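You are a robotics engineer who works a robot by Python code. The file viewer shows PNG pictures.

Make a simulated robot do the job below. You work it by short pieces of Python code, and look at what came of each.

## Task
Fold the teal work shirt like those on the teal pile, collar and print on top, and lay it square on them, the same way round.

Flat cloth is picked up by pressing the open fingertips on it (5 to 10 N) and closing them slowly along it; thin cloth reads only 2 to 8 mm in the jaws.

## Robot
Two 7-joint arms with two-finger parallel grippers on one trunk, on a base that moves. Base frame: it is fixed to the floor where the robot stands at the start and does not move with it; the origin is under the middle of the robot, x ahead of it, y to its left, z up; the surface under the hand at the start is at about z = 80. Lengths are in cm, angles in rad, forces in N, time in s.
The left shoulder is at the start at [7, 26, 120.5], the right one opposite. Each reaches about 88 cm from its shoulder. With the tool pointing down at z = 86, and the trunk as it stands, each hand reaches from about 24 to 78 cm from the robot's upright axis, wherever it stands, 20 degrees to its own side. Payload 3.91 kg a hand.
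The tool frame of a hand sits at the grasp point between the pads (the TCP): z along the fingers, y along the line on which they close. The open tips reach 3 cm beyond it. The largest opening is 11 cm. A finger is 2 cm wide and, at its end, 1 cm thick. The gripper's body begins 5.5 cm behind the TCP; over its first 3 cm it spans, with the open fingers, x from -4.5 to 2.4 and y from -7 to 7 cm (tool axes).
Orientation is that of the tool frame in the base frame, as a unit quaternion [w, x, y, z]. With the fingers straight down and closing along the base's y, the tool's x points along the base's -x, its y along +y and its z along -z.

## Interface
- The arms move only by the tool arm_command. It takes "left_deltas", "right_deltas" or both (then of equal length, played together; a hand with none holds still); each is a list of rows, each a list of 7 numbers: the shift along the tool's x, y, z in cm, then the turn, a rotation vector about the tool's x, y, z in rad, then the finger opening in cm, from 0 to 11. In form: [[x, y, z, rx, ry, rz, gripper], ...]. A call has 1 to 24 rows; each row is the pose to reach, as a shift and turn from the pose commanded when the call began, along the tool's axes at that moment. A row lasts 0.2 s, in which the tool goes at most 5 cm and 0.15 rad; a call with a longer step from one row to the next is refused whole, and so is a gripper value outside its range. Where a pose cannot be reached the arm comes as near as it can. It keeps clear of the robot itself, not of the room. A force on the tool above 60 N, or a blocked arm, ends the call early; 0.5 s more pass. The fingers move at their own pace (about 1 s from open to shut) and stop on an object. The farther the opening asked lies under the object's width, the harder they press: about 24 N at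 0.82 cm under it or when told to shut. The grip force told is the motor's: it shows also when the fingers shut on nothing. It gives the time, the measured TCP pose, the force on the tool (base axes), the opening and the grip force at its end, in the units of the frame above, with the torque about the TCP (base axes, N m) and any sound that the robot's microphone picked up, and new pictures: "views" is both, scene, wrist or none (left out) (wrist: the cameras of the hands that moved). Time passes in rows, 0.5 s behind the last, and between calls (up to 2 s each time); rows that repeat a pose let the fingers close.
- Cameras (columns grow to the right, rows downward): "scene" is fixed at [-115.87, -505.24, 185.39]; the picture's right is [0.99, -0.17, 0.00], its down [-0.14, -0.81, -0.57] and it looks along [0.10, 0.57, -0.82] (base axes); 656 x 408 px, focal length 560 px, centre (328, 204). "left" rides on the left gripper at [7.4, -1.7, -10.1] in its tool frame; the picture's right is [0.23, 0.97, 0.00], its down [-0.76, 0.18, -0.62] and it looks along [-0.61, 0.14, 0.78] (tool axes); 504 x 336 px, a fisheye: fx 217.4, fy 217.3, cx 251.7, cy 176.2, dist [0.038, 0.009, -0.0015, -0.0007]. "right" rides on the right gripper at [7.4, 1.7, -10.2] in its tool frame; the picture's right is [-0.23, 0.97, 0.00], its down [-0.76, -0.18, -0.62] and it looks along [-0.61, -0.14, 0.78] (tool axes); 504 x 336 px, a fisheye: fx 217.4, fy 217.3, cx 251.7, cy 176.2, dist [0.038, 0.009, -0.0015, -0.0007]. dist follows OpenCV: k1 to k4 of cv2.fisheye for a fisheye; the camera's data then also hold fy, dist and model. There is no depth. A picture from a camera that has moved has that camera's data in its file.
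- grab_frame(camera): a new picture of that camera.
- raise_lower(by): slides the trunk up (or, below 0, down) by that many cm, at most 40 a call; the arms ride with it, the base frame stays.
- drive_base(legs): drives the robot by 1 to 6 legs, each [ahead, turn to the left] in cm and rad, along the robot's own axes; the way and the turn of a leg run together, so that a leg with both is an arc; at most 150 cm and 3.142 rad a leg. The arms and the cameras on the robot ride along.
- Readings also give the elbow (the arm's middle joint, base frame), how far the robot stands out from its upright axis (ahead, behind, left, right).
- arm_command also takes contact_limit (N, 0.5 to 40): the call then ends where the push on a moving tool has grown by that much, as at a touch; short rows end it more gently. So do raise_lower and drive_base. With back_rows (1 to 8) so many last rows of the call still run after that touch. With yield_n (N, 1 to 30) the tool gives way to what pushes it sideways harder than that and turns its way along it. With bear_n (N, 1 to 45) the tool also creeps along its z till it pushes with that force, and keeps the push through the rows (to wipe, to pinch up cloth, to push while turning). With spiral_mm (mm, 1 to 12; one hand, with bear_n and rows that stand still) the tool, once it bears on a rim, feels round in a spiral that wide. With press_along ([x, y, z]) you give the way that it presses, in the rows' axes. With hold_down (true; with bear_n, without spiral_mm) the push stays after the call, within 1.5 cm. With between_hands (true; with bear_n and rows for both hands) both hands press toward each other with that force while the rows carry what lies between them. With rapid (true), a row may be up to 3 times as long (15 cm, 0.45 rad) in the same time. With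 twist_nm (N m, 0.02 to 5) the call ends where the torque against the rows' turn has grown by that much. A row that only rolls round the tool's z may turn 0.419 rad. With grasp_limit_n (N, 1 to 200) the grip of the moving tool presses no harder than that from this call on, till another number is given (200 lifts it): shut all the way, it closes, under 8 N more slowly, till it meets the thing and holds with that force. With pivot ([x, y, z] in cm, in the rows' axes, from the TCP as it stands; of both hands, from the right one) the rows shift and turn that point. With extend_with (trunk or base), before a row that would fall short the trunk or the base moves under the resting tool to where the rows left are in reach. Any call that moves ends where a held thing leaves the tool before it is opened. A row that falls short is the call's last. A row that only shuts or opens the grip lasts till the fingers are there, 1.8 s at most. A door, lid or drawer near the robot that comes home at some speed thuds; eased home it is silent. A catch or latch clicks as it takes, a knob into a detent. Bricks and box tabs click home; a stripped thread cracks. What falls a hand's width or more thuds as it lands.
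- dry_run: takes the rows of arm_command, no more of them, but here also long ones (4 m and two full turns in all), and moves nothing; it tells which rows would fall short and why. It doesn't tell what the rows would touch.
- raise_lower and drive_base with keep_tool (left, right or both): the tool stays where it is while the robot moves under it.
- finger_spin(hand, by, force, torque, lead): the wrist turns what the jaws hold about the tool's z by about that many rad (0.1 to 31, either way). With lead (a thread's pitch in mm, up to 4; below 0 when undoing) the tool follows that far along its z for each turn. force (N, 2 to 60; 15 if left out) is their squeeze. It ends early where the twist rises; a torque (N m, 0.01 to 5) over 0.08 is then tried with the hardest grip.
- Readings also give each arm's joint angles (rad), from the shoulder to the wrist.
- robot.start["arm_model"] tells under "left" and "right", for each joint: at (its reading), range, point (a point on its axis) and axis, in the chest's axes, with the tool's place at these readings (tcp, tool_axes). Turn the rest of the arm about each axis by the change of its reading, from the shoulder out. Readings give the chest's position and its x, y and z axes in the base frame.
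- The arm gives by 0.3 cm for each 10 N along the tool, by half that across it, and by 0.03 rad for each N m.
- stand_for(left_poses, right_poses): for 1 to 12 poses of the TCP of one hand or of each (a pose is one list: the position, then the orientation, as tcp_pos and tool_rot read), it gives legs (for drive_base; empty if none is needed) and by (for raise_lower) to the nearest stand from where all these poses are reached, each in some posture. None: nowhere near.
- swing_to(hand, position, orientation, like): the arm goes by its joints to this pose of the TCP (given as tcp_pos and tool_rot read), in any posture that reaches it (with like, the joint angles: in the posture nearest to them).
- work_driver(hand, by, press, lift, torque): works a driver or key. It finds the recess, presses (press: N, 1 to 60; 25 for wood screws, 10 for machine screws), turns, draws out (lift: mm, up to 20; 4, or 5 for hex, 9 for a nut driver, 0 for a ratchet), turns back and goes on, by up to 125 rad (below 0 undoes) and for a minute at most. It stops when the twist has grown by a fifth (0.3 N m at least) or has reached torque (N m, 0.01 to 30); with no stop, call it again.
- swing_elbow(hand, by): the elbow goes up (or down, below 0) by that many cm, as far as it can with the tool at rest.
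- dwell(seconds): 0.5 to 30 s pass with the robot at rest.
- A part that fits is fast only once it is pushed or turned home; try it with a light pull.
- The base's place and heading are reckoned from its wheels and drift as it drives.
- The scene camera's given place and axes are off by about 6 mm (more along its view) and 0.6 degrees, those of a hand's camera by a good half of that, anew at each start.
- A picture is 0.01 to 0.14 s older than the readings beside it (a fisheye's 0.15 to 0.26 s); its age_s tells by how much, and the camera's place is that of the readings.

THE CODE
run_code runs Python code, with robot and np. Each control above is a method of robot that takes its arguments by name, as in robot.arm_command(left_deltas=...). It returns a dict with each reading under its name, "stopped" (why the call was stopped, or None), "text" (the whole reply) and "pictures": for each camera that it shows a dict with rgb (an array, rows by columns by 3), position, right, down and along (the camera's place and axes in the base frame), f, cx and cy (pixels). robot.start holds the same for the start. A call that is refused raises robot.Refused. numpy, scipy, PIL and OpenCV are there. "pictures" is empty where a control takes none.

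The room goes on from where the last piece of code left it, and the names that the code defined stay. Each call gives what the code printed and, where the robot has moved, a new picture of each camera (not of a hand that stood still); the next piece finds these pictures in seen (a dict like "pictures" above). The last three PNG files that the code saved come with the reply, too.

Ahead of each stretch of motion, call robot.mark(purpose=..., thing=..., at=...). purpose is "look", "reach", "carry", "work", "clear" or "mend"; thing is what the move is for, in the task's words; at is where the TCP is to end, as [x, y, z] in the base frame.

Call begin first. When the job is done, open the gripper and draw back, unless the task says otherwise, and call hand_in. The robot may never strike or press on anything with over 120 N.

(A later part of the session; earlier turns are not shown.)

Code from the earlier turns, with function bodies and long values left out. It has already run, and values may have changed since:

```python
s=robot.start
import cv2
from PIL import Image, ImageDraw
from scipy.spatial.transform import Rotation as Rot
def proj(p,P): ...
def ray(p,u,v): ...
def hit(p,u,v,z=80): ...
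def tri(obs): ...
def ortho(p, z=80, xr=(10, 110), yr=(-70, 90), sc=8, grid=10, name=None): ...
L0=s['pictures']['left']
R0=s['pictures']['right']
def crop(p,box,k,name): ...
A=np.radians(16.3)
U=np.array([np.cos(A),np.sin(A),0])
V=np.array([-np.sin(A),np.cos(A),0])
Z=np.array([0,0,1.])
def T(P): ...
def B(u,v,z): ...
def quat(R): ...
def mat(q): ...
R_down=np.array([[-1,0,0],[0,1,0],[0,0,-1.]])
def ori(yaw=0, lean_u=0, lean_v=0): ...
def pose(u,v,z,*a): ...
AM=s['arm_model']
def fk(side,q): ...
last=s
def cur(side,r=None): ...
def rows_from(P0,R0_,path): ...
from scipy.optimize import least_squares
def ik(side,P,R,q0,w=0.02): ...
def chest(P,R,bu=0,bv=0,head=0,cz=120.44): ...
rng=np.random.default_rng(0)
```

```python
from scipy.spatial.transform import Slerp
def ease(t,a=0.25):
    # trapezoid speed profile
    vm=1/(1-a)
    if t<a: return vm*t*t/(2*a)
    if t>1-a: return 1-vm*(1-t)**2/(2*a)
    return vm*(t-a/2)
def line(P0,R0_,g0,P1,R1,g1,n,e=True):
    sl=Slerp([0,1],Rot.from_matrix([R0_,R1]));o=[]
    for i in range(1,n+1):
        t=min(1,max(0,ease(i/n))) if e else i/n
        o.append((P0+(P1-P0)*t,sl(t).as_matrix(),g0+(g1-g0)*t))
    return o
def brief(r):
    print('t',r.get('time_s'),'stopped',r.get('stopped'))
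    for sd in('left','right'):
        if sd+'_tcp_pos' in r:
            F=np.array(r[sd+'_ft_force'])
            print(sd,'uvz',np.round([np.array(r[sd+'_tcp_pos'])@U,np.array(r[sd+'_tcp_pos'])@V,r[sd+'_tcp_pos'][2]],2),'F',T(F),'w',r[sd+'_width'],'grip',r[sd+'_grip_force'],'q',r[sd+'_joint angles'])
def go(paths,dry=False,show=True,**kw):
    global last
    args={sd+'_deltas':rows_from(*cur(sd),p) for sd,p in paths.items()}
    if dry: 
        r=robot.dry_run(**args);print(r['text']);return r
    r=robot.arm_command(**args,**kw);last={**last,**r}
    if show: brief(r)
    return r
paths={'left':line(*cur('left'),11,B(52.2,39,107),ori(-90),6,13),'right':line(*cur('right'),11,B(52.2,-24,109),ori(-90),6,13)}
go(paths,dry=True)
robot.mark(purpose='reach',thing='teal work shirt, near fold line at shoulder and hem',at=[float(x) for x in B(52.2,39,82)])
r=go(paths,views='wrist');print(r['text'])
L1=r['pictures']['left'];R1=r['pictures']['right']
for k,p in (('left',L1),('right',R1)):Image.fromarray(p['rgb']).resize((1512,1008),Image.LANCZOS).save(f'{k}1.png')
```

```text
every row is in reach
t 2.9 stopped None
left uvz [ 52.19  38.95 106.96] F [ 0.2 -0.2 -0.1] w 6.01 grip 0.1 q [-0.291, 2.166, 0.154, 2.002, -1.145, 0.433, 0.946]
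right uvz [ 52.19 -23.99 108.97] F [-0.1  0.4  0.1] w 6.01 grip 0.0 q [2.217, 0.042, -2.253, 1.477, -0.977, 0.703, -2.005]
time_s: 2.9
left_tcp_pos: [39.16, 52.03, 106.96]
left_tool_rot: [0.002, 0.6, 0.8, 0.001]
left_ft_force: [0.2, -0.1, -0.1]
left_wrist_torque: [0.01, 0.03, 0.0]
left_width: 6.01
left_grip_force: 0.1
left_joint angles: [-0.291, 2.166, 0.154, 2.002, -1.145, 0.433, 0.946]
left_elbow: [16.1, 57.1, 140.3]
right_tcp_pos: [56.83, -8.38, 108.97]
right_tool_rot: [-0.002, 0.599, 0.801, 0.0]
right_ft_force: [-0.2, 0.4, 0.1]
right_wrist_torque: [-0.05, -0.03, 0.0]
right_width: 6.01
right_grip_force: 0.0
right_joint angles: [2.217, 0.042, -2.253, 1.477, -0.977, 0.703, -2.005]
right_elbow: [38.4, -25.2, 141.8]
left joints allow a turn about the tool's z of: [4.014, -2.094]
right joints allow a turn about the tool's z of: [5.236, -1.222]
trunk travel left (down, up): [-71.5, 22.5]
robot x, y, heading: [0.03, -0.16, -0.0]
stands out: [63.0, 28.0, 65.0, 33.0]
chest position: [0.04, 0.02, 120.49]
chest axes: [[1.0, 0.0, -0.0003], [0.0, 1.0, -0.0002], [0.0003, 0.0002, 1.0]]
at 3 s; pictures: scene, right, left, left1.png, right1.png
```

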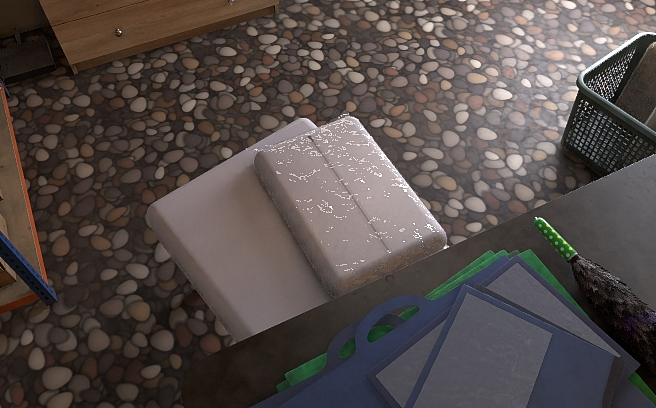

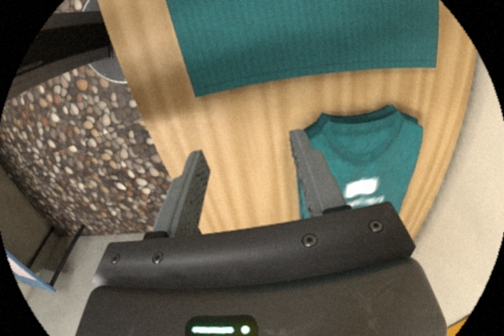

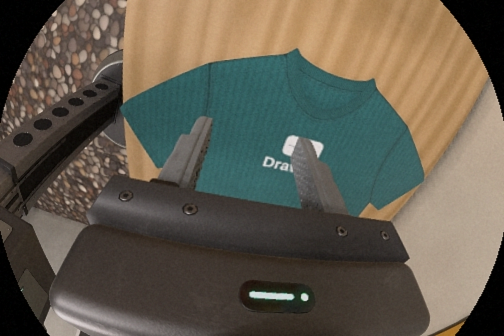

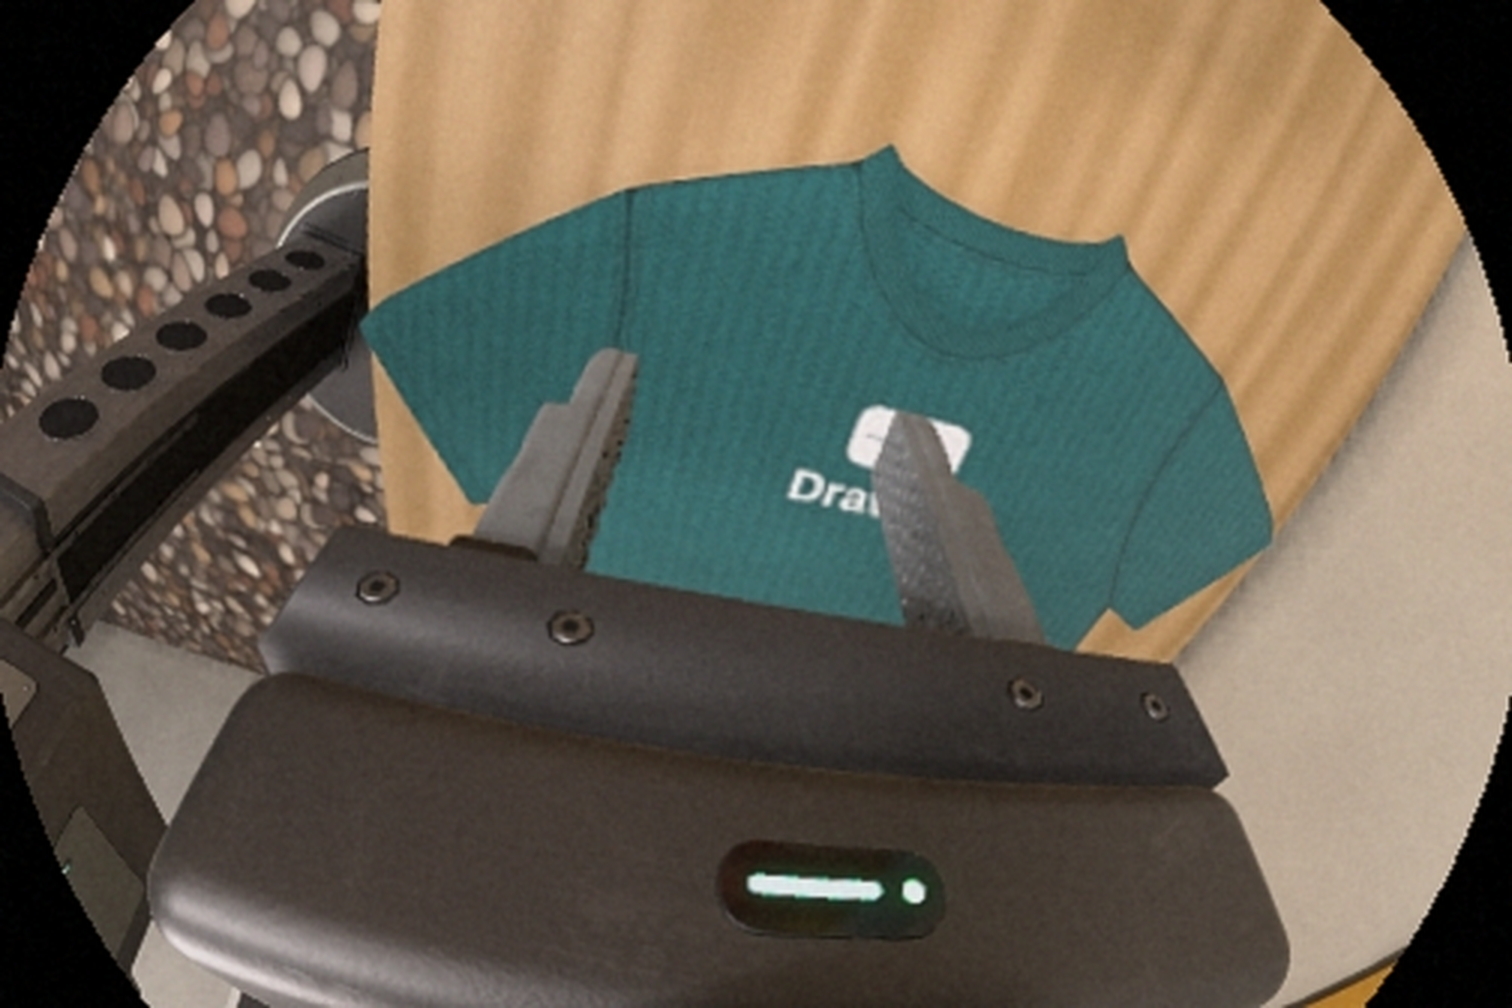

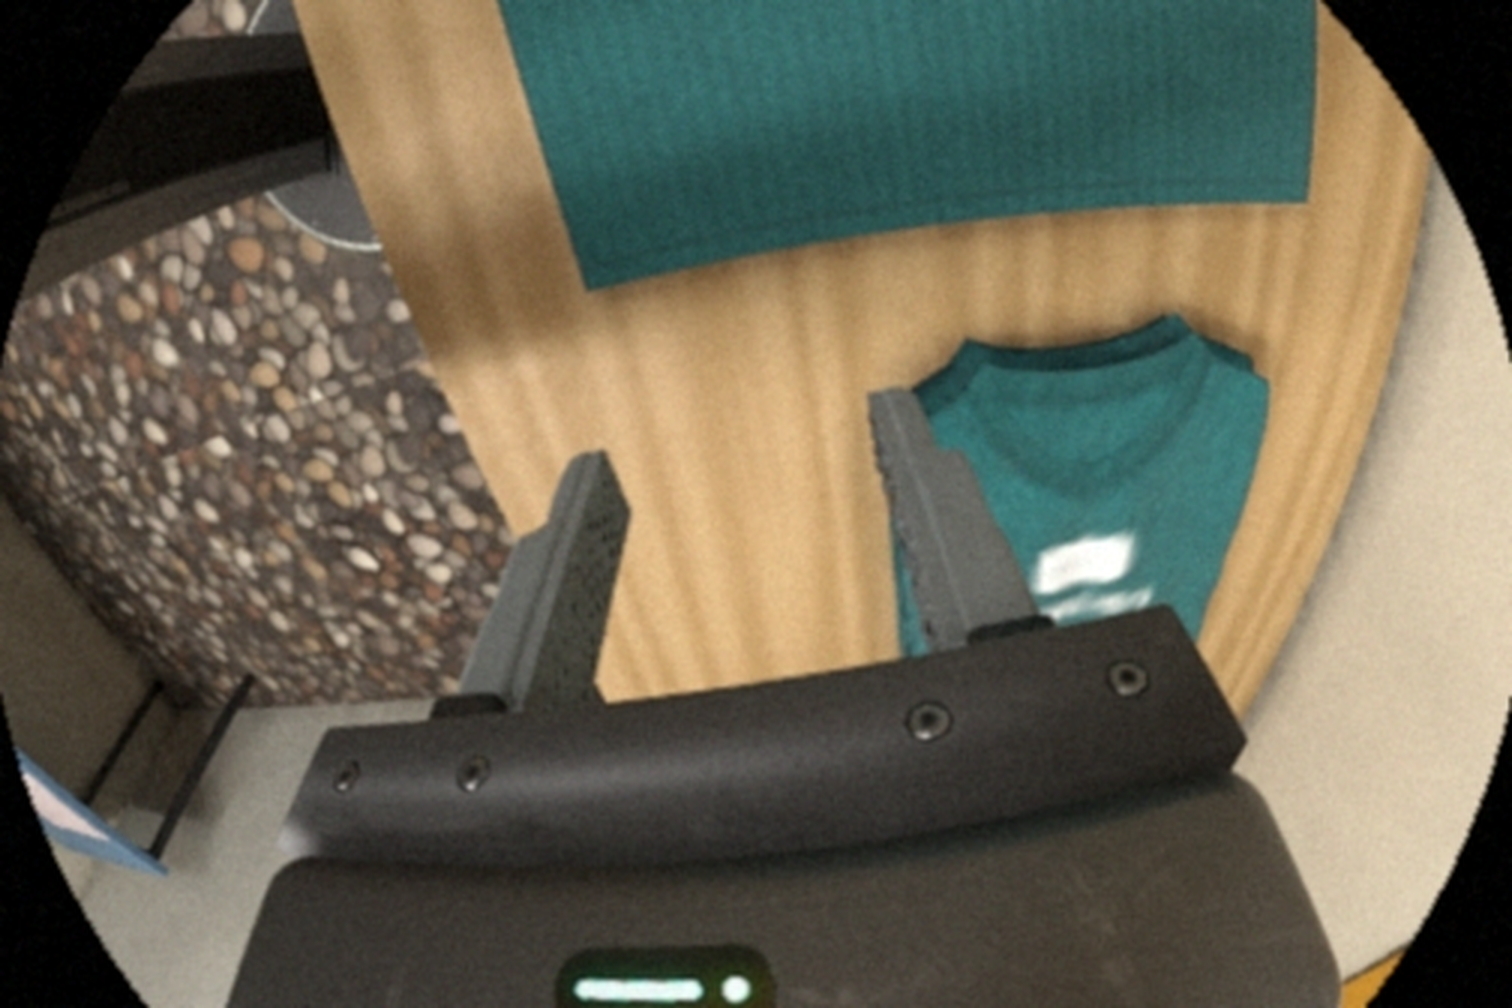

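```python
def orthoT(p,z=79.3,ur=(15,110),vr=(-80,60),sc=9,grid=10,name=None,marks=()):
    H=int((ur[1]-ur[0])*sc);W=int((vr[1]-vr[0])*sc)
    us=ur[1]-(np.arange(H)+.5)/sc; vs=vr[1]-(np.arange(W)+.5)/sc
    X,Y=np.meshgrid(us,vs,indexing='ij')
    uv,th=proj(p,X[...,None]*U+Y[...,None]*V+z*Z)
    im=cv2.remap(p['rgb'],uv[...,0].astype('f4'),uv[...,1].astype('f4'),cv2.INTER_CUBIC)
    im[th>1.3]=0
    I=Image.fromarray(im);D=ImageDraw.Draw(I,'RGBA')
    if grid:
        for x in np.arange(np.ceil(ur[0]/grid)*grid,ur[1],grid):
            r=(ur[1]-x)*sc;D.line([(0,r),(W,r)],fill=(255,255,0,60));D.text((2,r-11),f'u{x:.0f}',fill=(255,0,0,255))
        for y in np.arange(np.ceil(vr[0]/grid)*grid,vr[1],grid):
            c=(vr[1]-y)*sc;D.line([(c,0),(c,H)],fill=(255,255,0,60));D.text((c+2,2),f'v{y:.0f}',fill=(255,0,0,255))
    for a,b in marks:
        c=(vr[1]-b)*sc;r=(ur[1]-a)*sc;D.ellipse([c-3,r-3,c+3,r+3],outline=(255,0,255,255))
    if name:I.save(name)
    return I
c3=lambda a,b:(a/3-.33,b/3-.33)
obs={'neck near':[('L0',c3(961,262)),('L1',c3(891,143))],
'neck far':[('L0',c3(938,463)),('R0',c3(1438,287)),('L1',c3(1122,234))],
'sh near':[('L0',c3(868,44)),('L1',c3(630,187))],
'sh far':[('R0',c3(1384,424)),('L1',c3(1224,381))],
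'cuff far hi':[('R0',c3(1308,566)),('L1',c3(1274,541))],
'cuff far lo':[('R0',c3(1215,564)),('L1',c3(1136,630))],
'armpit far':[('R0',c3(1224,528)),('L1',c3(1111,607))],
'hem near':[('R0',c3(574,274)),('R1',c3(587,292))],
'D bot':[('L0',c3(584,292)),('R0',c3(1235,212)),('L1',c3(787,496))],
'P top neck near':[('L0',(27.5,152.5)),('R0',(219.5,190.5)),('R1',c3(980,363))],
'P top neck far':[('L0',(51.5,190.5)),('R0',(249,221.5)),('R1',c3(1195,333))],
'P bot neck near':[('L0',(35.5,146.5)),('R0',(220.3,180.3)),('R1',c3(966,338))],
'P bot neck far':[('L0',(57,183)),('R0',(248.5,212)),('R1',c3(1172,313))],
'P top sh far':[('L0',(52.5,208)),('R1',c3(1269,381))],
}
pics={'L0':L0,'R0':R0,'L1':L1,'R1':R1}
for k,o in obs.items():
    X,e=tri([(pics[n],*uv) for n,uv in o]);print(k,T(X),e)
def fix(p,side,cal):
    c=cal[:6] if side=='L' else cal[6:12]
    M=np.array([p['right'],p['down'],p['along']]).T
    M2=M@Rot.from_rotvec(c[:3]).as_matrix()
    return {**p,'right':M2[:,0],'down':M2[:,1],'along':M2[:,2],'position':np.array(p['position'])+M@c[3:]}
names=list(obs);X0=np.array([tri([(pics[n],*uv) for n,uv in obs[k]])[0] for k in names])
def res(x):
    cal=x[:12];zt=x[12];X=x[13:].reshape(-1,3);o=[]
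    for k,P in zip(names,X):
        for n,uv in obs[k]: o+=list((proj(fix(pics[n],n[0],cal),P)[0]-uv)/0.6)
        if k[0]!='P': o.append((P[2]-zt)/0.1)
    o+=list(cal[[0,1,2,6,7,8]]/0.006)+list(cal[[3,4,5,9,10,11]]/0.3)
    return np.array(o)
sol=least_squares(res,np.r_[np.zeros(12),79,X0.ravel()],loss='soft_l1');cal=sol.x[:12];print(np.round(cal,3),sol.x[12],sol.cost)
for k,P in zip(names,sol.x[13:].reshape(-1,3)):print(k,T(P))
zt=sol.x[12]
print('hem far',T(hit(fix(R1,'R',cal),*c3(1307,202),zt)),'cuff near',T(hit(fix(L1,'L',cal),*c3(360,322),zt)),T(hit(fix(L1,'L',cal),*c3(473,505),zt)))
orthoT(fix(L1,'L',cal),zt,name='oL.png');orthoT(fix(R1,'R',cal),zt,name='oR.png')
```

```text
neck near [58.1 45.1 79.8] [array([-0.2,  0.7]), array([-0.8, -0.4])]
neck far [74.4 44.9 78.8] [array([-1.5,  1.5]), array([-0. , -1.7]), array([ 0.9, -0.6])]
sh near [44.7 39.2 78.7] [array([-0.2,  0.6]), array([-0.5, -0.2])]
sh far [88.9 38.  78.4] [array([-0.3, -0.9]), array([1. , 0.8])]
cuff far hi [103.9  26.8  80.1] [array([-0.2, -0.5]), array([0.5, 0.4])]
cuff far lo [95.3 13.7 80.2] [array([-0.3, -0.9]), array([0.8, 0.7])]
armpit far [91.3 15.3 79.5] [array([-0.4, -1. ]), array([0.9, 0.8])]
hem near [ 41.6 -25.5  82.2] [array([ 0.2, -0. ]), array([-0. ,  0.2])]
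D bot [59.1 20.4 79.1] [array([-1.2,  0.4]), array([ 0. , -1.5]), array([ 1.4, -0.1])]
P top neck near [ 64.7 -34.8  82.6] [array([-1.6,  1.3]), array([-1.7, -4.1]), array([ 4.5, -1.9])]
P top neck far [ 80.2 -35.   82.1] [array([-0.5,  1.4]), array([-1.8, -2.2]), array([ 2. , -1.8])]
P bot neck near [ 64.9 -34.9  78.7] [array([-1.3,  0.4]), array([-0.8, -3. ]), array([ 3.8, -0.9])]
P bot neck far [ 80.1 -35.1  78.5] [array([-0.3,  1.6]), array([-1.3, -1.6]), array([ 0.5, -1.3])]
P top sh far [ 86.8 -39.7  82.8] [array([-0.1, -0.6]), array([0.9, 0.1])]
[ 0.003 -0.007 -0.002  0.087  0.164 -0.005  0.006 -0.001  0.002  0.277
 -0.744 -0.108] 79.52609452420634 31.571691649643267
neck near [58.2 44.9 79.5]
neck far [73.6 44.6 79.5]
sh near [44.7 39.1 79.5]
sh far [87.3 38.  79.5]
cuff far hi [103.4  26.9  79.6]
cuff far lo [94.9 13.7 79.6]
armpit far [90.4 15.6 79.5]
hem near [ 41.3 -25.4  79.5]
D bot [58.6 20.5 79.5]
P top neck near [ 64.1 -33.6  83.4]
P top neck far [ 79.3 -34.   82.8]
P bot neck near [ 64.2 -33.6  79.6]
P bot neck far [ 79.1 -33.9  79.4]
P top sh far [ 85.3 -37.7  84.3]
hem far [ 90.9 -26.6  79.5] cuff near [27.5 28.3 79.5] [35.6 14.5 79.5]
at 3 s; pictures: oL.png, oR.png
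```

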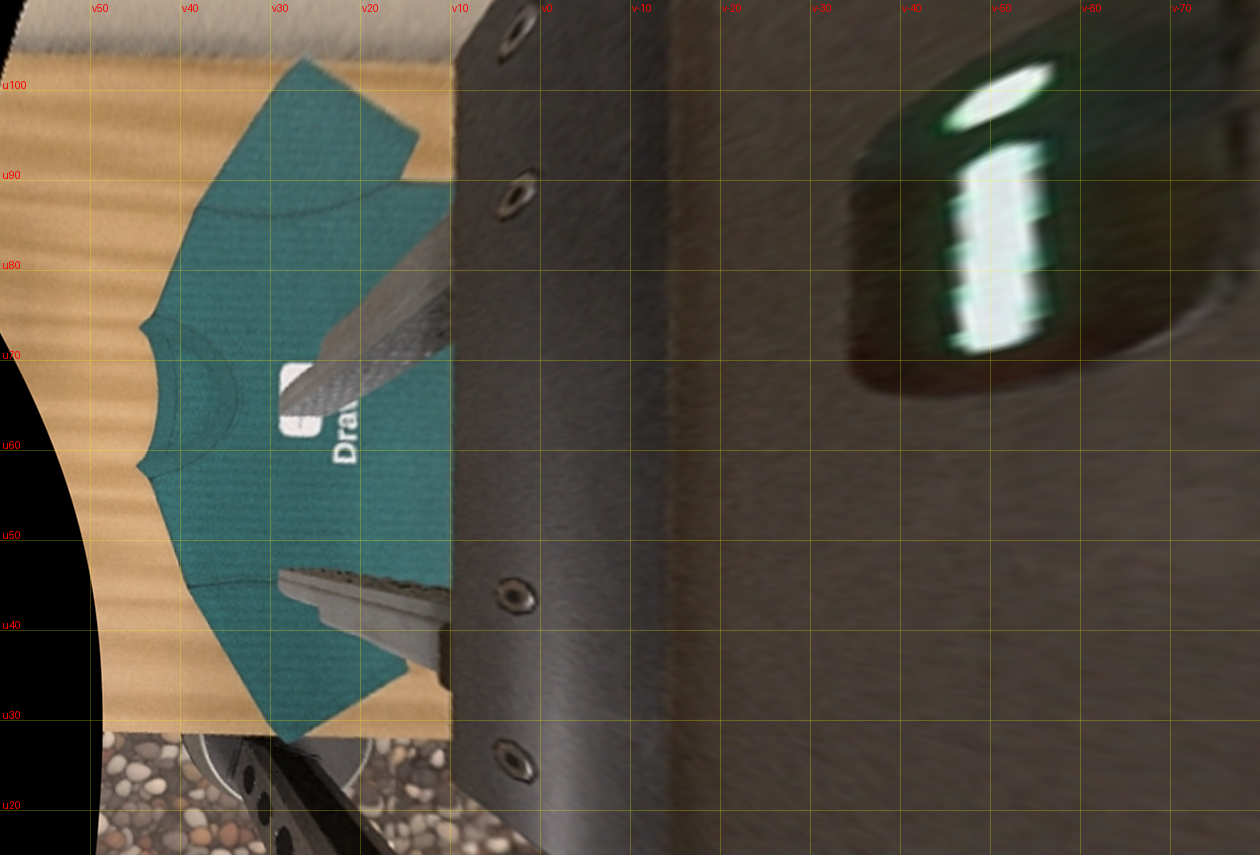

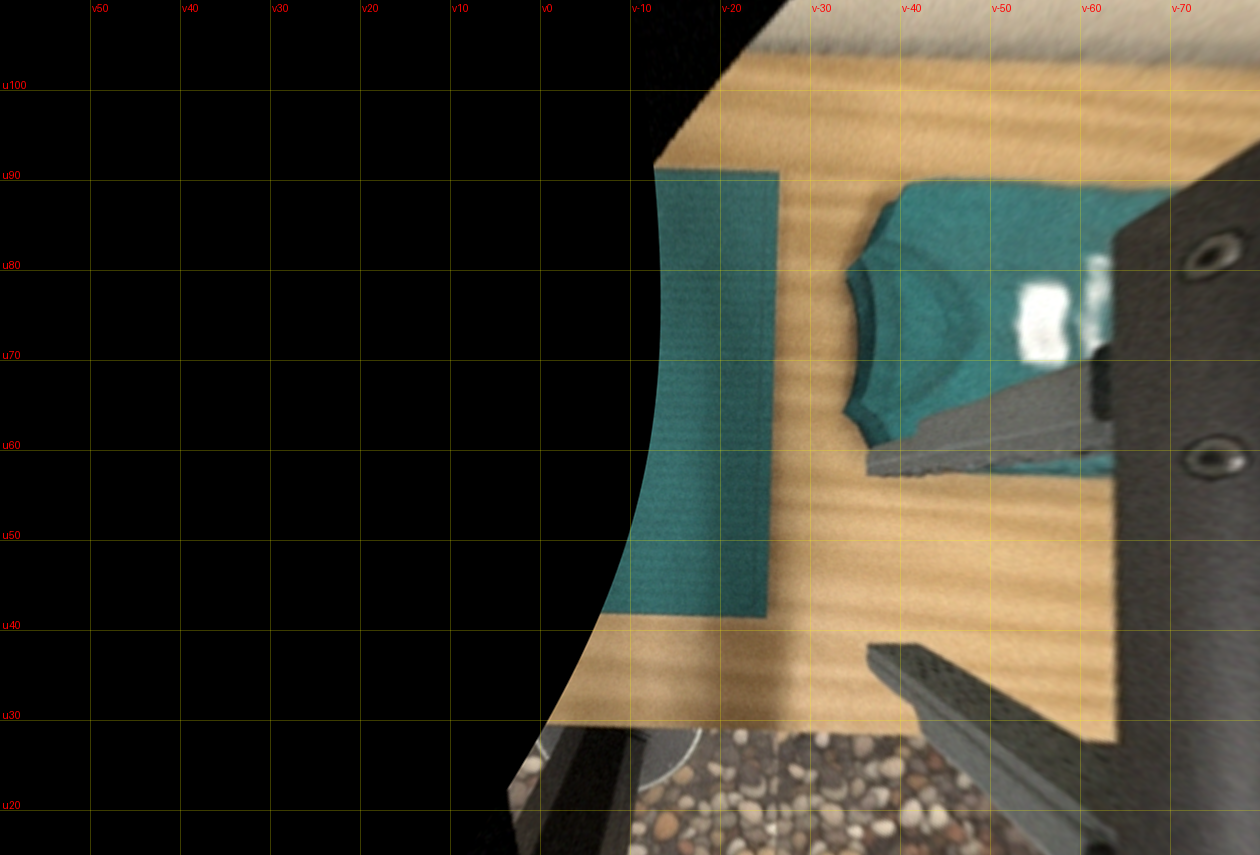

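```python
def grab(c):
    r=robot.grab_frame(camera=c);return r['pictures'][c]
L1b=grab('left');R1b=grab('right')
for a,b in ((L1,L1b),(R1,R1b)):
    print(a['position'],b['position'],a['along'],b['along'],a['age_s'],b['age_s'])
    ga=cv2.cvtColor(a['rgb'],cv2.COLOR_RGB2GRAY).astype('f4')[20:170,110:440];gb=cv2.cvtColor(b['rgb'],cv2.COLOR_RGB2GRAY).astype('f4')[20:170,110:440]
    print(cv2.phaseCorrelate(ga,gb))
def teal(p):
    im=p['rgb'].astype(float);return (im[...,1]-im[...,0])/(im[...,1]+im[...,0]+10)
# column: project candidate vertical lines
for nm,p in (('L',L1b),('R',R1b)):
    I=Image.fromarray(np.clip((p['rgb']/255.)**0.5*255,0,255).astype('u1')).resize((1512,1008),Image.BICUBIC);D=ImageDraw.Draw(I)
    for x,col in ((0,'red'),(6,'yellow'),(12,'cyan')):
        uv,_=proj(p,np.array([[x,0,z] for z in range(20,125,5)]));D.line([tuple((a+.33)*3) for a in uv],fill=col)
    uv,_=proj(p,np.array([[28*np.cos(t),28*np.sin(t),15] for t in np.linspace(0,6.283,60)]));D.line([tuple((a+.33)*3) for a in uv],fill='magenta')
    I.crop((0,0,756,800)).save(f'col{nm}.png')
```

```text
[ 35.33  58.7  117.06] [ 35.33  58.7  117.06] [ 0.3089 -0.5439 -0.7803] [ 0.3089 -0.5439 -0.7803] 0.191 0.191
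((-0.003410550269848045, -0.009549731456218069), 0.9830653721138283)
[ 56.41  -0.85 119.09] [ 56.41  -0.85 119.09] [ 0.0336 -0.6198 -0.784 ] [ 0.0336 -0.6198 -0.784 ] 0.252 0.252
((-0.013412816899801783, 0.02545356698993828), 1.0230074225531685)
at 3 s; pictures: colL.png, colR.png
```

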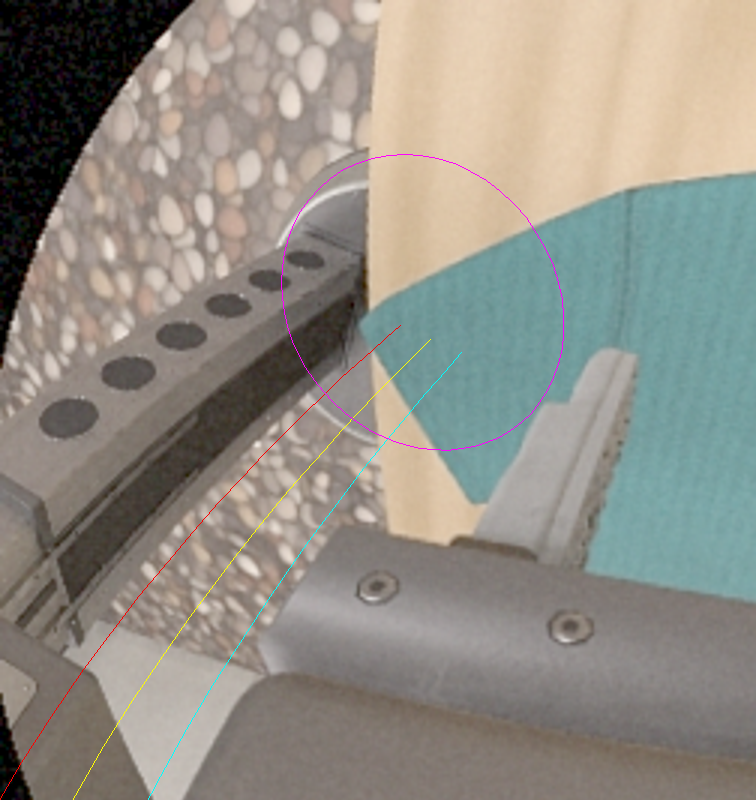

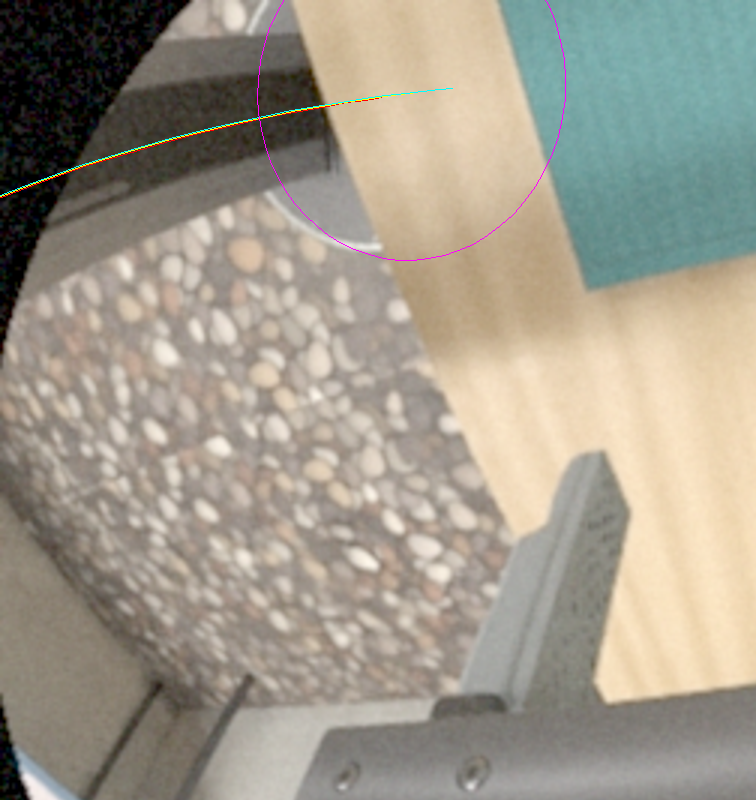

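```python
r=robot.dwell(seconds=0.5);last={**last,**r};brief(r)
L1b=grab('left');R1b=grab('right')
for a,b in ((L1,L1b),(R1,R1b)):
    print(a['position'],b['position'],a['along'],b['along'],a['age_s'],b['age_s'])
    ga=cv2.cvtColor(a['rgb'],cv2.COLOR_RGB2GRAY).astype('f4')[20:110,110:440];gb=cv2.cvtColor(b['rgb'],cv2.COLOR_RGB2GRAY).astype('f4')[20:110,110:440]
    print(cv2.phaseCorrelate(ga,gb))
orthoT(L1b,79.5,name='oL.png');orthoT(R1b,79.5,name='oR.png')
```

```text
t 3.4 stopped None
left uvz [ 52.19  38.94 106.97] F [ 0.2 -0.2  0. ] w 6.01 grip 0.0 q [-0.291, 2.168, 0.154, 2.002, -1.145, 0.433, 0.948]
right uvz [ 52.17 -23.97 108.99] F [-0.4  0.3  0.2] w 6.01 grip 0.0 q [2.218, 0.042, -2.253, 1.478, -0.977, 0.703, -2.007]
[ 35.33  58.7  117.06] [ 35.32  58.68 117.07] [ 0.3089 -0.5439 -0.7803] [ 0.3098 -0.5432 -0.7803] 0.191 0.199
((0.5858527303397807, 2.833881395911739), 0.31105660909487876)
[ 56.41  -0.85 119.09] [ 56.37  -0.84 119.1 ] [ 0.0336 -0.6198 -0.784 ] [ 0.0356 -0.6201 -0.7837] 0.252 0.26
((-0.19098843129583543, 3.300833080734755), 0.4330197110588168)
at 3 s; pictures: scene, oL.png, oR.png
```

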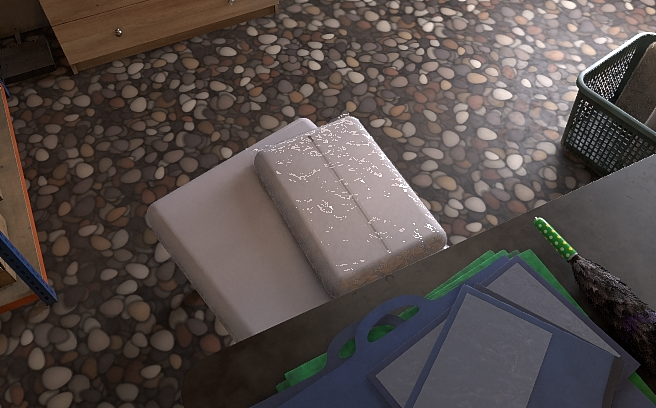

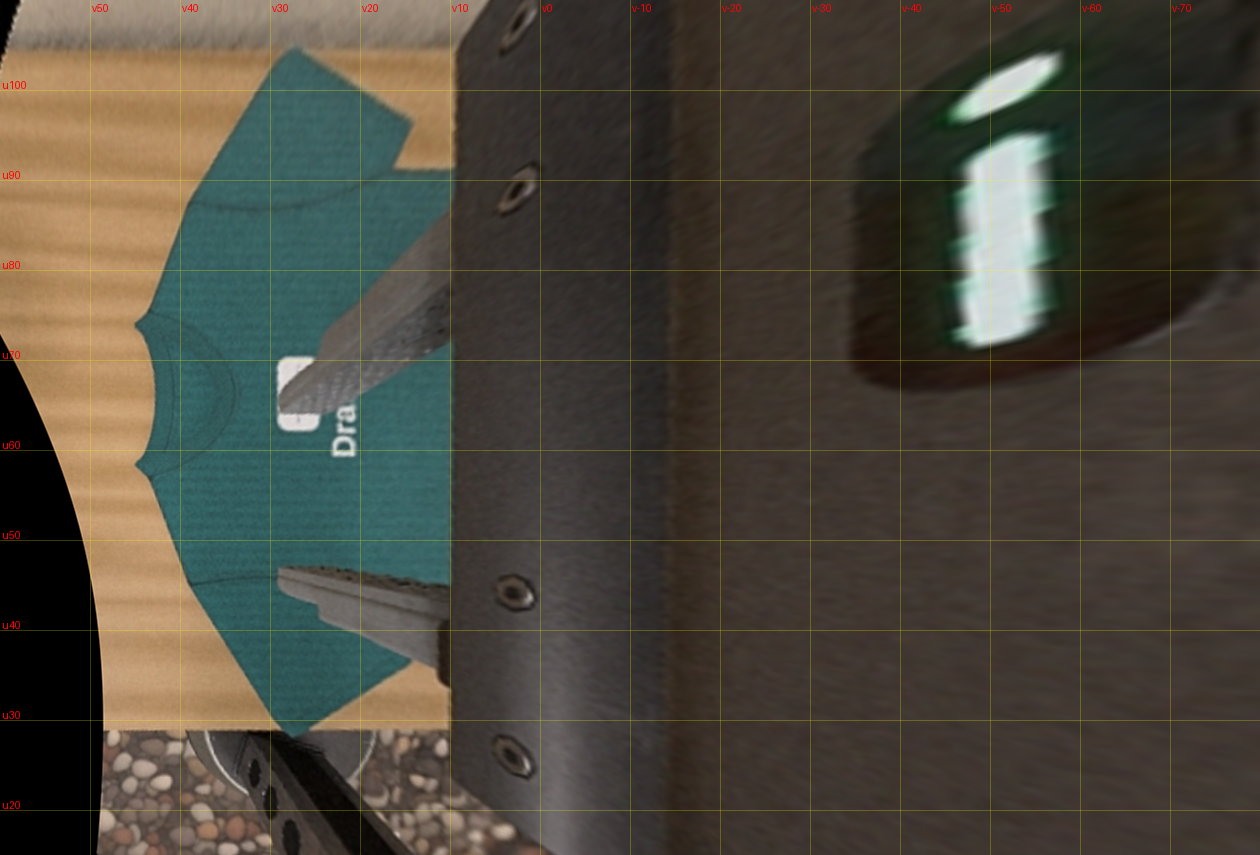

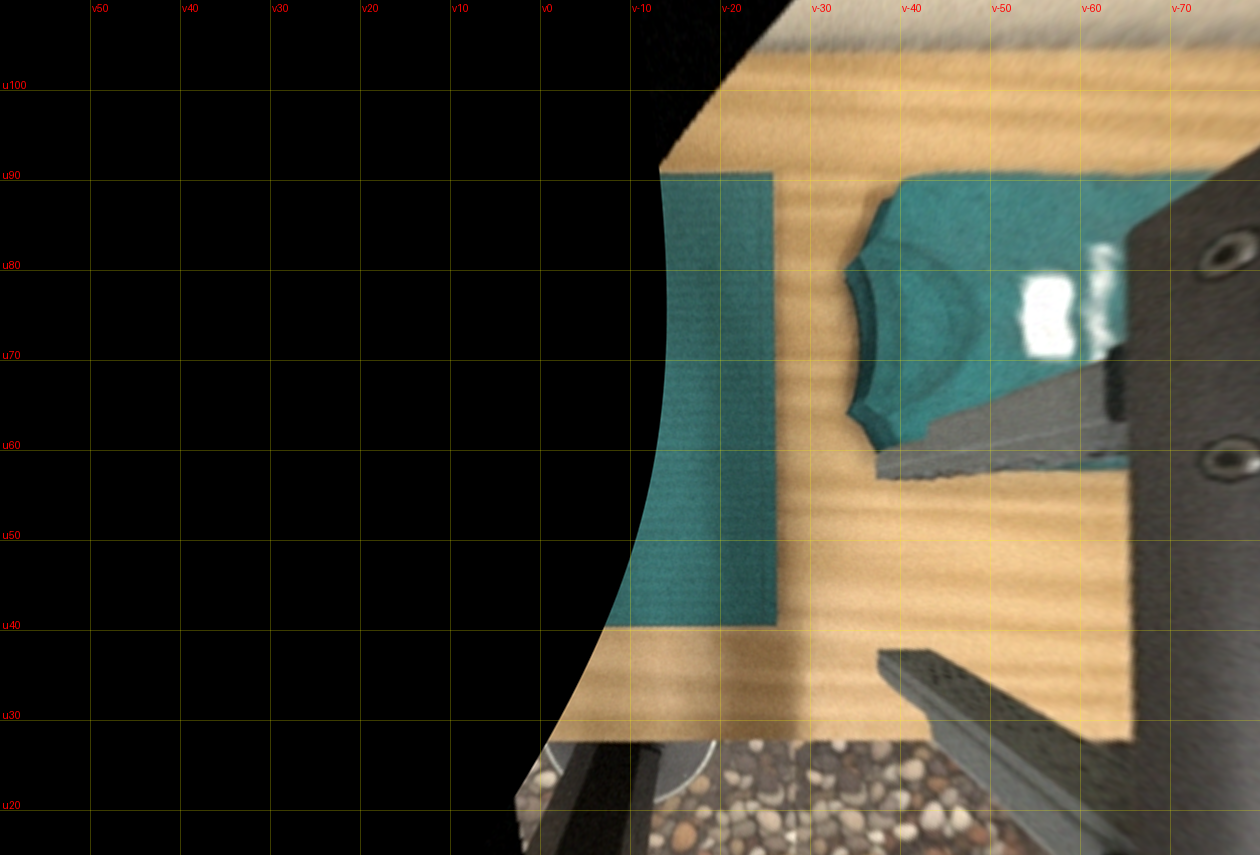

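```python
def o2p(p,c,r_,z=79.5,ur=(15,110),vr=(-80,60),sc=9): return tuple(proj(p,B(ur[1]-r_/sc,vr[1]-c/sc,z))[0])
oL=lambda c,r_:('L1',o2p(L1b,c,r_)); oR=lambda c,r_:('R1',o2p(R1b,c,r_))
pics={'L0':L0,'R0':R0,'L1':L1b,'R1':R1b}
obs={'neck near':[('L0',c3(961,262)),oL(135,465)],
'neck far':[('L0',c3(938,463)),('R0',c3(1438,287)),oL(135,324)],
'sh near':[('L0',c3(868,44)),oL(190,583)],
'sh far':[('R0',c3(1384,424)),oL(189,203)],
'cuff far hi':[('R0',c3(1308,566)),oL(293,47)],
'cuff far lo':[('R0',c3(1215,564)),oL(413,123)],
'armpit far':[('R0',c3(1224,528)),oL(394,168)],
'hem near':[('R0',c3(574,274)),oR(777,625)],
'D bot':[('L0',c3(584,292)),('R0',c3(1235,212)),oL(355,457)],
'P top neck near':[('L0',(27.5,152.5)),('R0',(219.5,190.5)),oR(868,402)],
'P top neck far':[('L0',(51.5,190.5)),('R0',(249,221.5)),oR(864,250)],
'P bot neck near':[('L0',(35.5,146.5)),('R0',(220.3,180.3)),oR(846,413)],
'P bot neck far':[('L0',(57,183)),('R0',(248.5,212)),oR(844,269)],
'P top sh far':[('L0',(52.5,208)),oR(903,180)],
}
edges={'near':[oL(120,730),oL(440,730),oR(560,741),oR(900,741),('R0',c3(636,0)),('R0',c3(360,225)),('R0',c3(94,567))],
 'far':[oL(30,49),oL(440,49),oR(770,50),oR(1200,48),('R0',c3(1245,605)),('L0',c3(238,695))],
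 'side near':[oR(620,626),('L0',c3(468,24)),('L0',c3(65,190)),('R0',c3(1110,3)),('R0',c3(574,274))],
 'side far':[oR(670,173),oR(770,173),oL(400,169),oL(450,169),('R0',c3(945,648))],
 'hem':[oR(777,625),oR(773,173),('R0',c3(574,274)),('R0',c3(855,665)),('L0',(38,120)),('L0',(79.5,195))]}
names=list(obs);X0=np.array([tri([(pics[n],*uv) for n,uv in obs[k]])[0] for k in names])
def res(x):
    cal=x[:12];zt=x[12];da=x[13];ed=x[14:19];X=x[19:].reshape(-1,3);o=[]
    fp={n:fix(p,n[0],cal) for n,p in pics.items()}
    for k,P in zip(names,X):
        for n,uv in obs[k]: o+=list((proj(fp[n],P)[0]-uv)/(1.2 if k[0]=='P' else .6))
        if k[0]!='P' or 'bot' in k: o.append((P[2]-zt)/(0.1 if k[0]!='P' else .5))
    for (k,es),d in zip(edges.items(),ed):
        for n,uv in es:
            P=hit(fp[n],*uv,zt-(0.2 if k in('near','far') else 0));dist=np.linalg.norm(P-fp[n]['position'])
            nrm=(V-da*U) if k=='hem' else (U+da*V)
            o.append((P@nrm-d)/(dist**2/40/217*.7))
    o+=list(cal[[0,1,2,6,7,8]]/0.005)+list(cal[[3,4,5,9,10,11]]/0.3)
    return np.array(o)
sol=least_squares(res,np.r_[np.zeros(12),79,0,28,104,41,91,-26,X0.ravel()],loss='soft_l1');cal=sol.x[:12];print(np.round(cal,3),np.round(sol.x[12:19],3),sol.cost)
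for k,P in zip(names,sol.x[19:].reshape(-1,3)):print(k,T(P))
zt=sol.x[12]
FL=lambda p:fix(p,'L',cal);FR=lambda p:fix(p,'R',cal)
orthoT(FR(R1b),zt+3.5,ur=(50,95),vr=(-80,-25),sc=16,grid=5,name='oR.png');orthoT(FL(L0),zt+3.5,ur=(50,95),vr=(-80,-25),sc=16,grid=5,name='oL.png');orthoT(FR(R0),zt+1,ur=(50,95),vr=(-80,-25),sc=16,grid=5,name='oR0.png')
```

```text
[ 0.    -0.001 -0.003 -0.238  0.276 -0.061  0.005  0.004  0.003  0.264
 -0.558  0.011] [ 7.97660e+01  4.00000e-03  2.85970e+01  1.04651e+02  4.12470e+01
  9.09060e+01 -2.58160e+01] 24.784221269140133
neck near [58.1 44.8 79.8]
neck far [73.7 44.7 79.7]
sh near [44.9 38.7 79.8]
sh far [87.5 38.4 79.7]
cuff far hi [104.   27.6  79.8]
cuff far lo [95.6 14.5 79.8]
armpit far [91.  16.1 79.7]
hem near [ 41.4 -25.6  79.8]
D bot [59.  20.5 79.8]
P top neck near [ 64.8 -33.9  83.1]
P top neck far [ 79.8 -33.6  83. ]
P bot neck near [ 64.6 -33.3  79.7]
P bot neck far [ 79.3 -33.   79.8]
P top sh far [ 85.3 -36.3  85.1]
at 3 s; pictures: oR.png, oL.png, oR0.png
```

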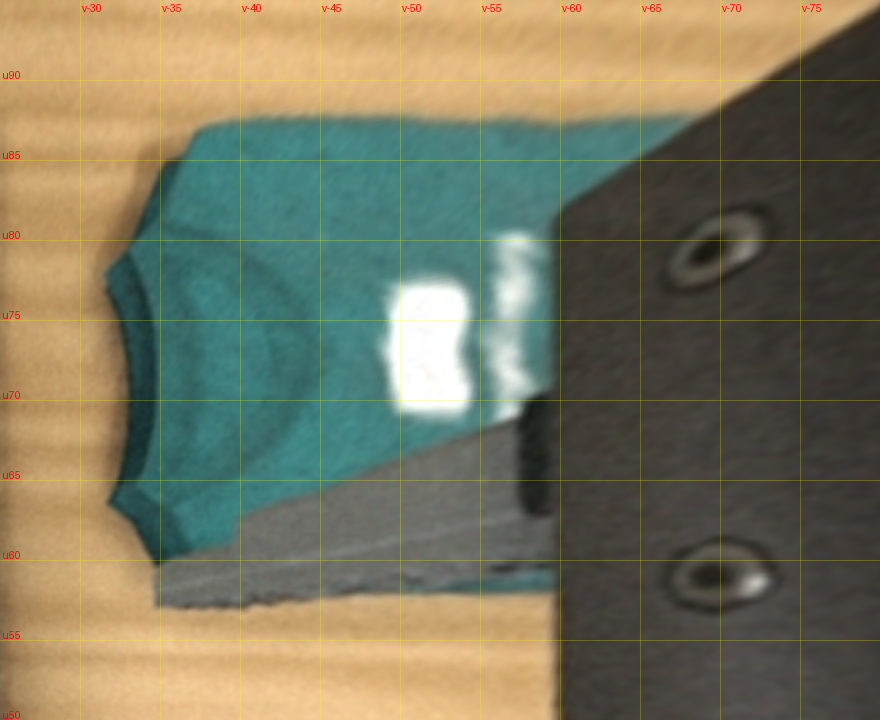

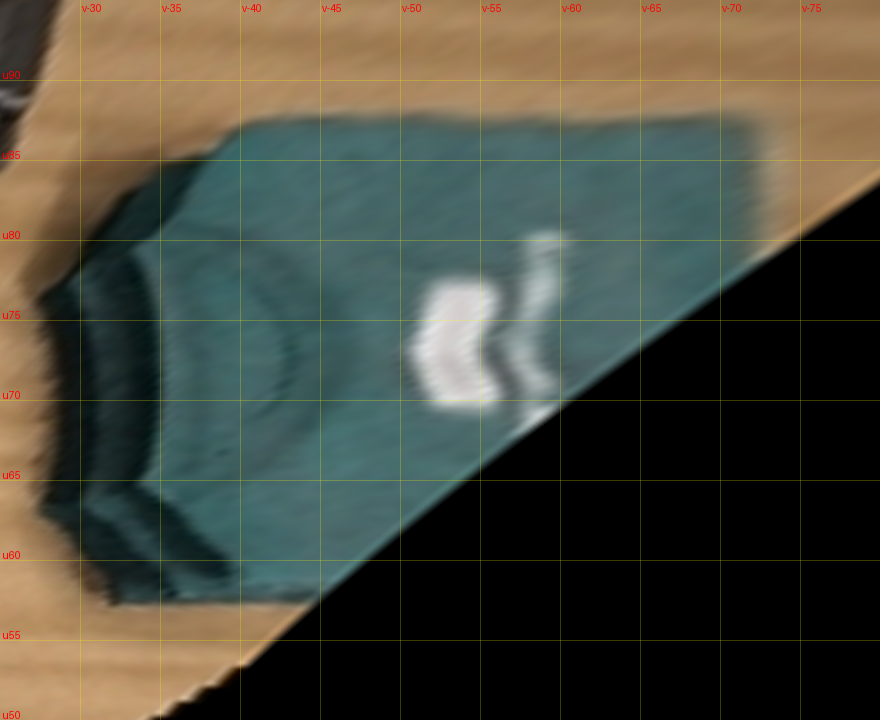

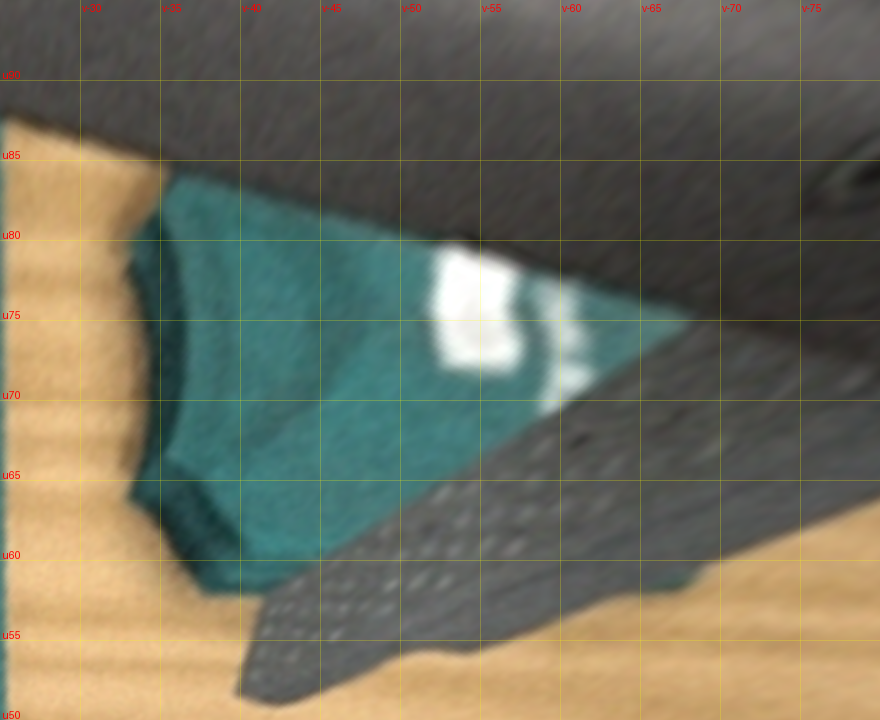

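```python
gl=(51.8,38.3);gr=(51.9,-23.5)
paths={'left':line(*cur('left'),6,B(*gl,84.2),ori(-90),6,9),'right':line(*cur('right'),6,B(*gr,84.2),ori(-90),6,9)}
r=go(paths,views='none')
r=robot.arm_command(left_deltas=[[0,0,0,0,0,0,6]]*6,right_deltas=[[0,0,0,0,0,0,6]]*6,bear_n=7,views='wrist');last={**last,**r};brief(r);print(r['text'])
```

```text
t 5.7 stopped None
left uvz [51.72 38.43 84.22] F [-0.2 -0.2  0.2] w 6.01 grip 0.0 q [-0.997, 2.084, 0.251, 1.925, -0.731, 0.009, 0.97]
right uvz [ 51.94 -23.64  84.24] F [0.3 0.6 0.6] w 6.01 grip 0.1 q [1.691, 0.044, -2.215, 1.377, -0.96, 0.23, -2.056]
t 7.1 stopped None
left uvz [51.69 38.43 83.22] F [0.8 0.4 5.2] w 6.01 grip 0.2 q [-1.038, 2.089, 0.26, 1.909, -0.705, -0.002, 0.967]
right uvz [ 51.97 -23.64  83.29] F [1.  1.3 4.6] w 6.0 grip 0.0 q [1.67, 0.037, -2.224, 1.358, -0.949, 0.222, -2.063]
time_s: 7.1
left_tcp_pos: [38.83, 51.39, 83.22]
left_tool_rot: [0.001, 0.599, 0.801, 0.001]
left_ft_force: [0.7, 0.6, 5.2]
left_mean force: [0.16, -0.06, 0.68]
left_wrist_torque: [0.04, 0.0, 0.01]
left_width: 6.01
left_grip_force: 0.2
left_joint angles: [-1.038, 2.089, 0.26, 1.909, -0.705, -0.002, 0.967]
left_elbow: [25.3, 58.5, 127.6]
right_tcp_pos: [56.52, -8.1, 83.29]
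right_tool_rot: [0.002, 0.601, 0.799, 0.002]
right_ft_force: [0.6, 1.5, 4.6]
right_mean force: [0.01, 0.39, 1.7]
right_wrist_torque: [-0.05, 0.01, -0.01]
right_width: 6.0
right_grip_force: 0.0
right_joint angles: [1.67, 0.037, -2.224, 1.358, -0.949, 0.222, -2.063]
right_elbow: [44.9, -24.9, 122.2]
left joints allow a turn about the tool's z of: [4.189, -2.094]
right joints allow a turn about the tool's z of: [5.236, -1.047]
trunk travel left (down, up): [-71.5, 22.5]
robot x, y, heading: [0.03, -0.16, -0.0]
stands out: [62.0, 28.0, 67.0, 33.0]
chest position: [-0.09, -0.01, 120.32]
chest axes: [[1.0, 0.0, 0.0009], [0.0, 1.0, 0.0001], [-0.0009, -0.0001, 1.0]]
at 7 s; pictures: scene, right, left
```

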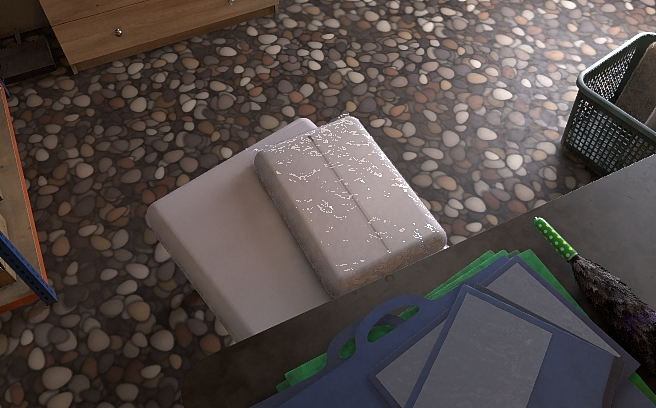

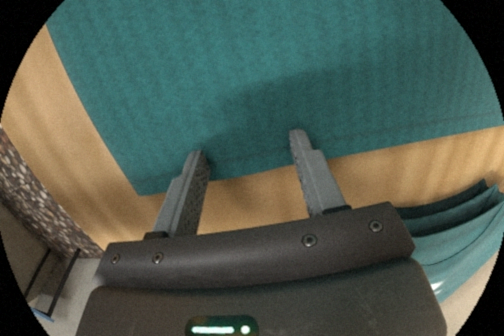

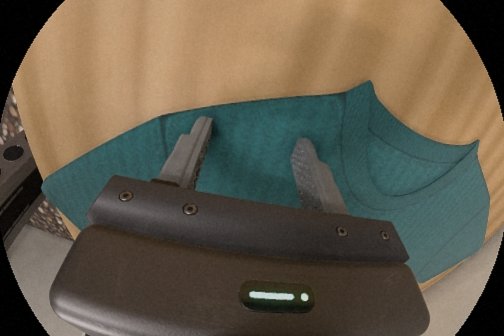

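```python
L2=seen['left'];R2=seen['right']
print('hem corner',T(hit(FR(R2),138.5,196,80.1)),'neck',T(hit(FL(L2),369,80,80.1)),T(hit(FL(L2),477,140,80.1)))
rows=[[0,0,0,0,0,0,float(g)] for g in [6,5.5,5,4.5,4,3.5,3,2.5,2,1.5,1,0.5,0,0]]
r=robot.arm_command(left_deltas=rows,right_deltas=rows,bear_n=7,views='wrist');last={**last,**r};brief(r)
```

```text
hem corner [ 41.5 -25.6  80.1] neck [57.8 44.8 80.1] [72.8 44.8 80.1]
t 17.4 stopped None
left uvz [51.72 38.33 83.22] F [ 0.9 -1.6  6.8] w 0.58 grip 4.9 q [-1.037, 2.089, 0.26, 1.911, -0.702, -0.003, 0.962]
right uvz [ 51.98 -23.63  83.27] F [-1.1  0.7  9. ] w 0.7 grip 4.7 q [1.67, 0.033, -2.222, 1.356, -0.953, 0.22, -2.058]
at 17 s; pictures: scene, right, left
```

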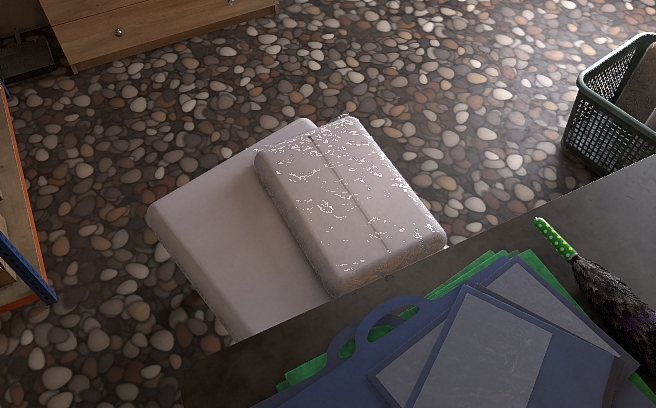

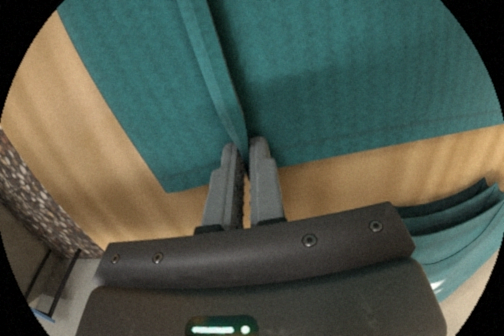

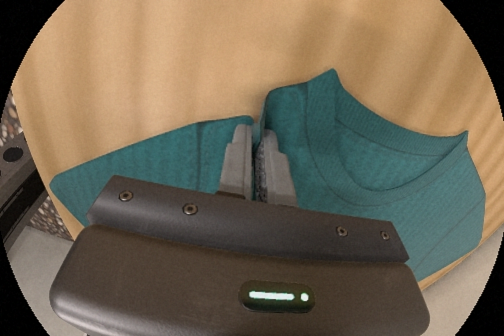

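```python
r=robot.dwell(seconds=0.5);last={**last,**r};brief(r)
L3=grab('left');R3=grab('right')
crop(L3,(170,50,370,220),5,'cL.png');crop(R3,(140,0,340,220),4,'cR.png')
print('hem corner',T(hit(FR(R3),166,193,80.1)),'neck',T(hit(FL(L3),333,68,80.1)),T(hit(FL(L3),467,130,80.1)))
```

```text
t 17.9 stopped None
left uvz [51.71 38.32 83.22] F [ 0.9 -1.5  7.2] w 0.58 grip 4.7 q [-1.038, 2.089, 0.26, 1.911, -0.702, -0.003, 0.962]
right uvz [ 51.98 -23.63  83.28] F [-0.8  0.5  8.3] w 0.7 grip 4.6 q [1.67, 0.033, -2.222, 1.356, -0.953, 0.22, -2.058]
hem corner [ 44.4 -25.8  80.1] neck [55.2 44.5 80.1] [70.3 44.8 80.1]
at 18 s; pictures: scene, cL.png, cR.png
```

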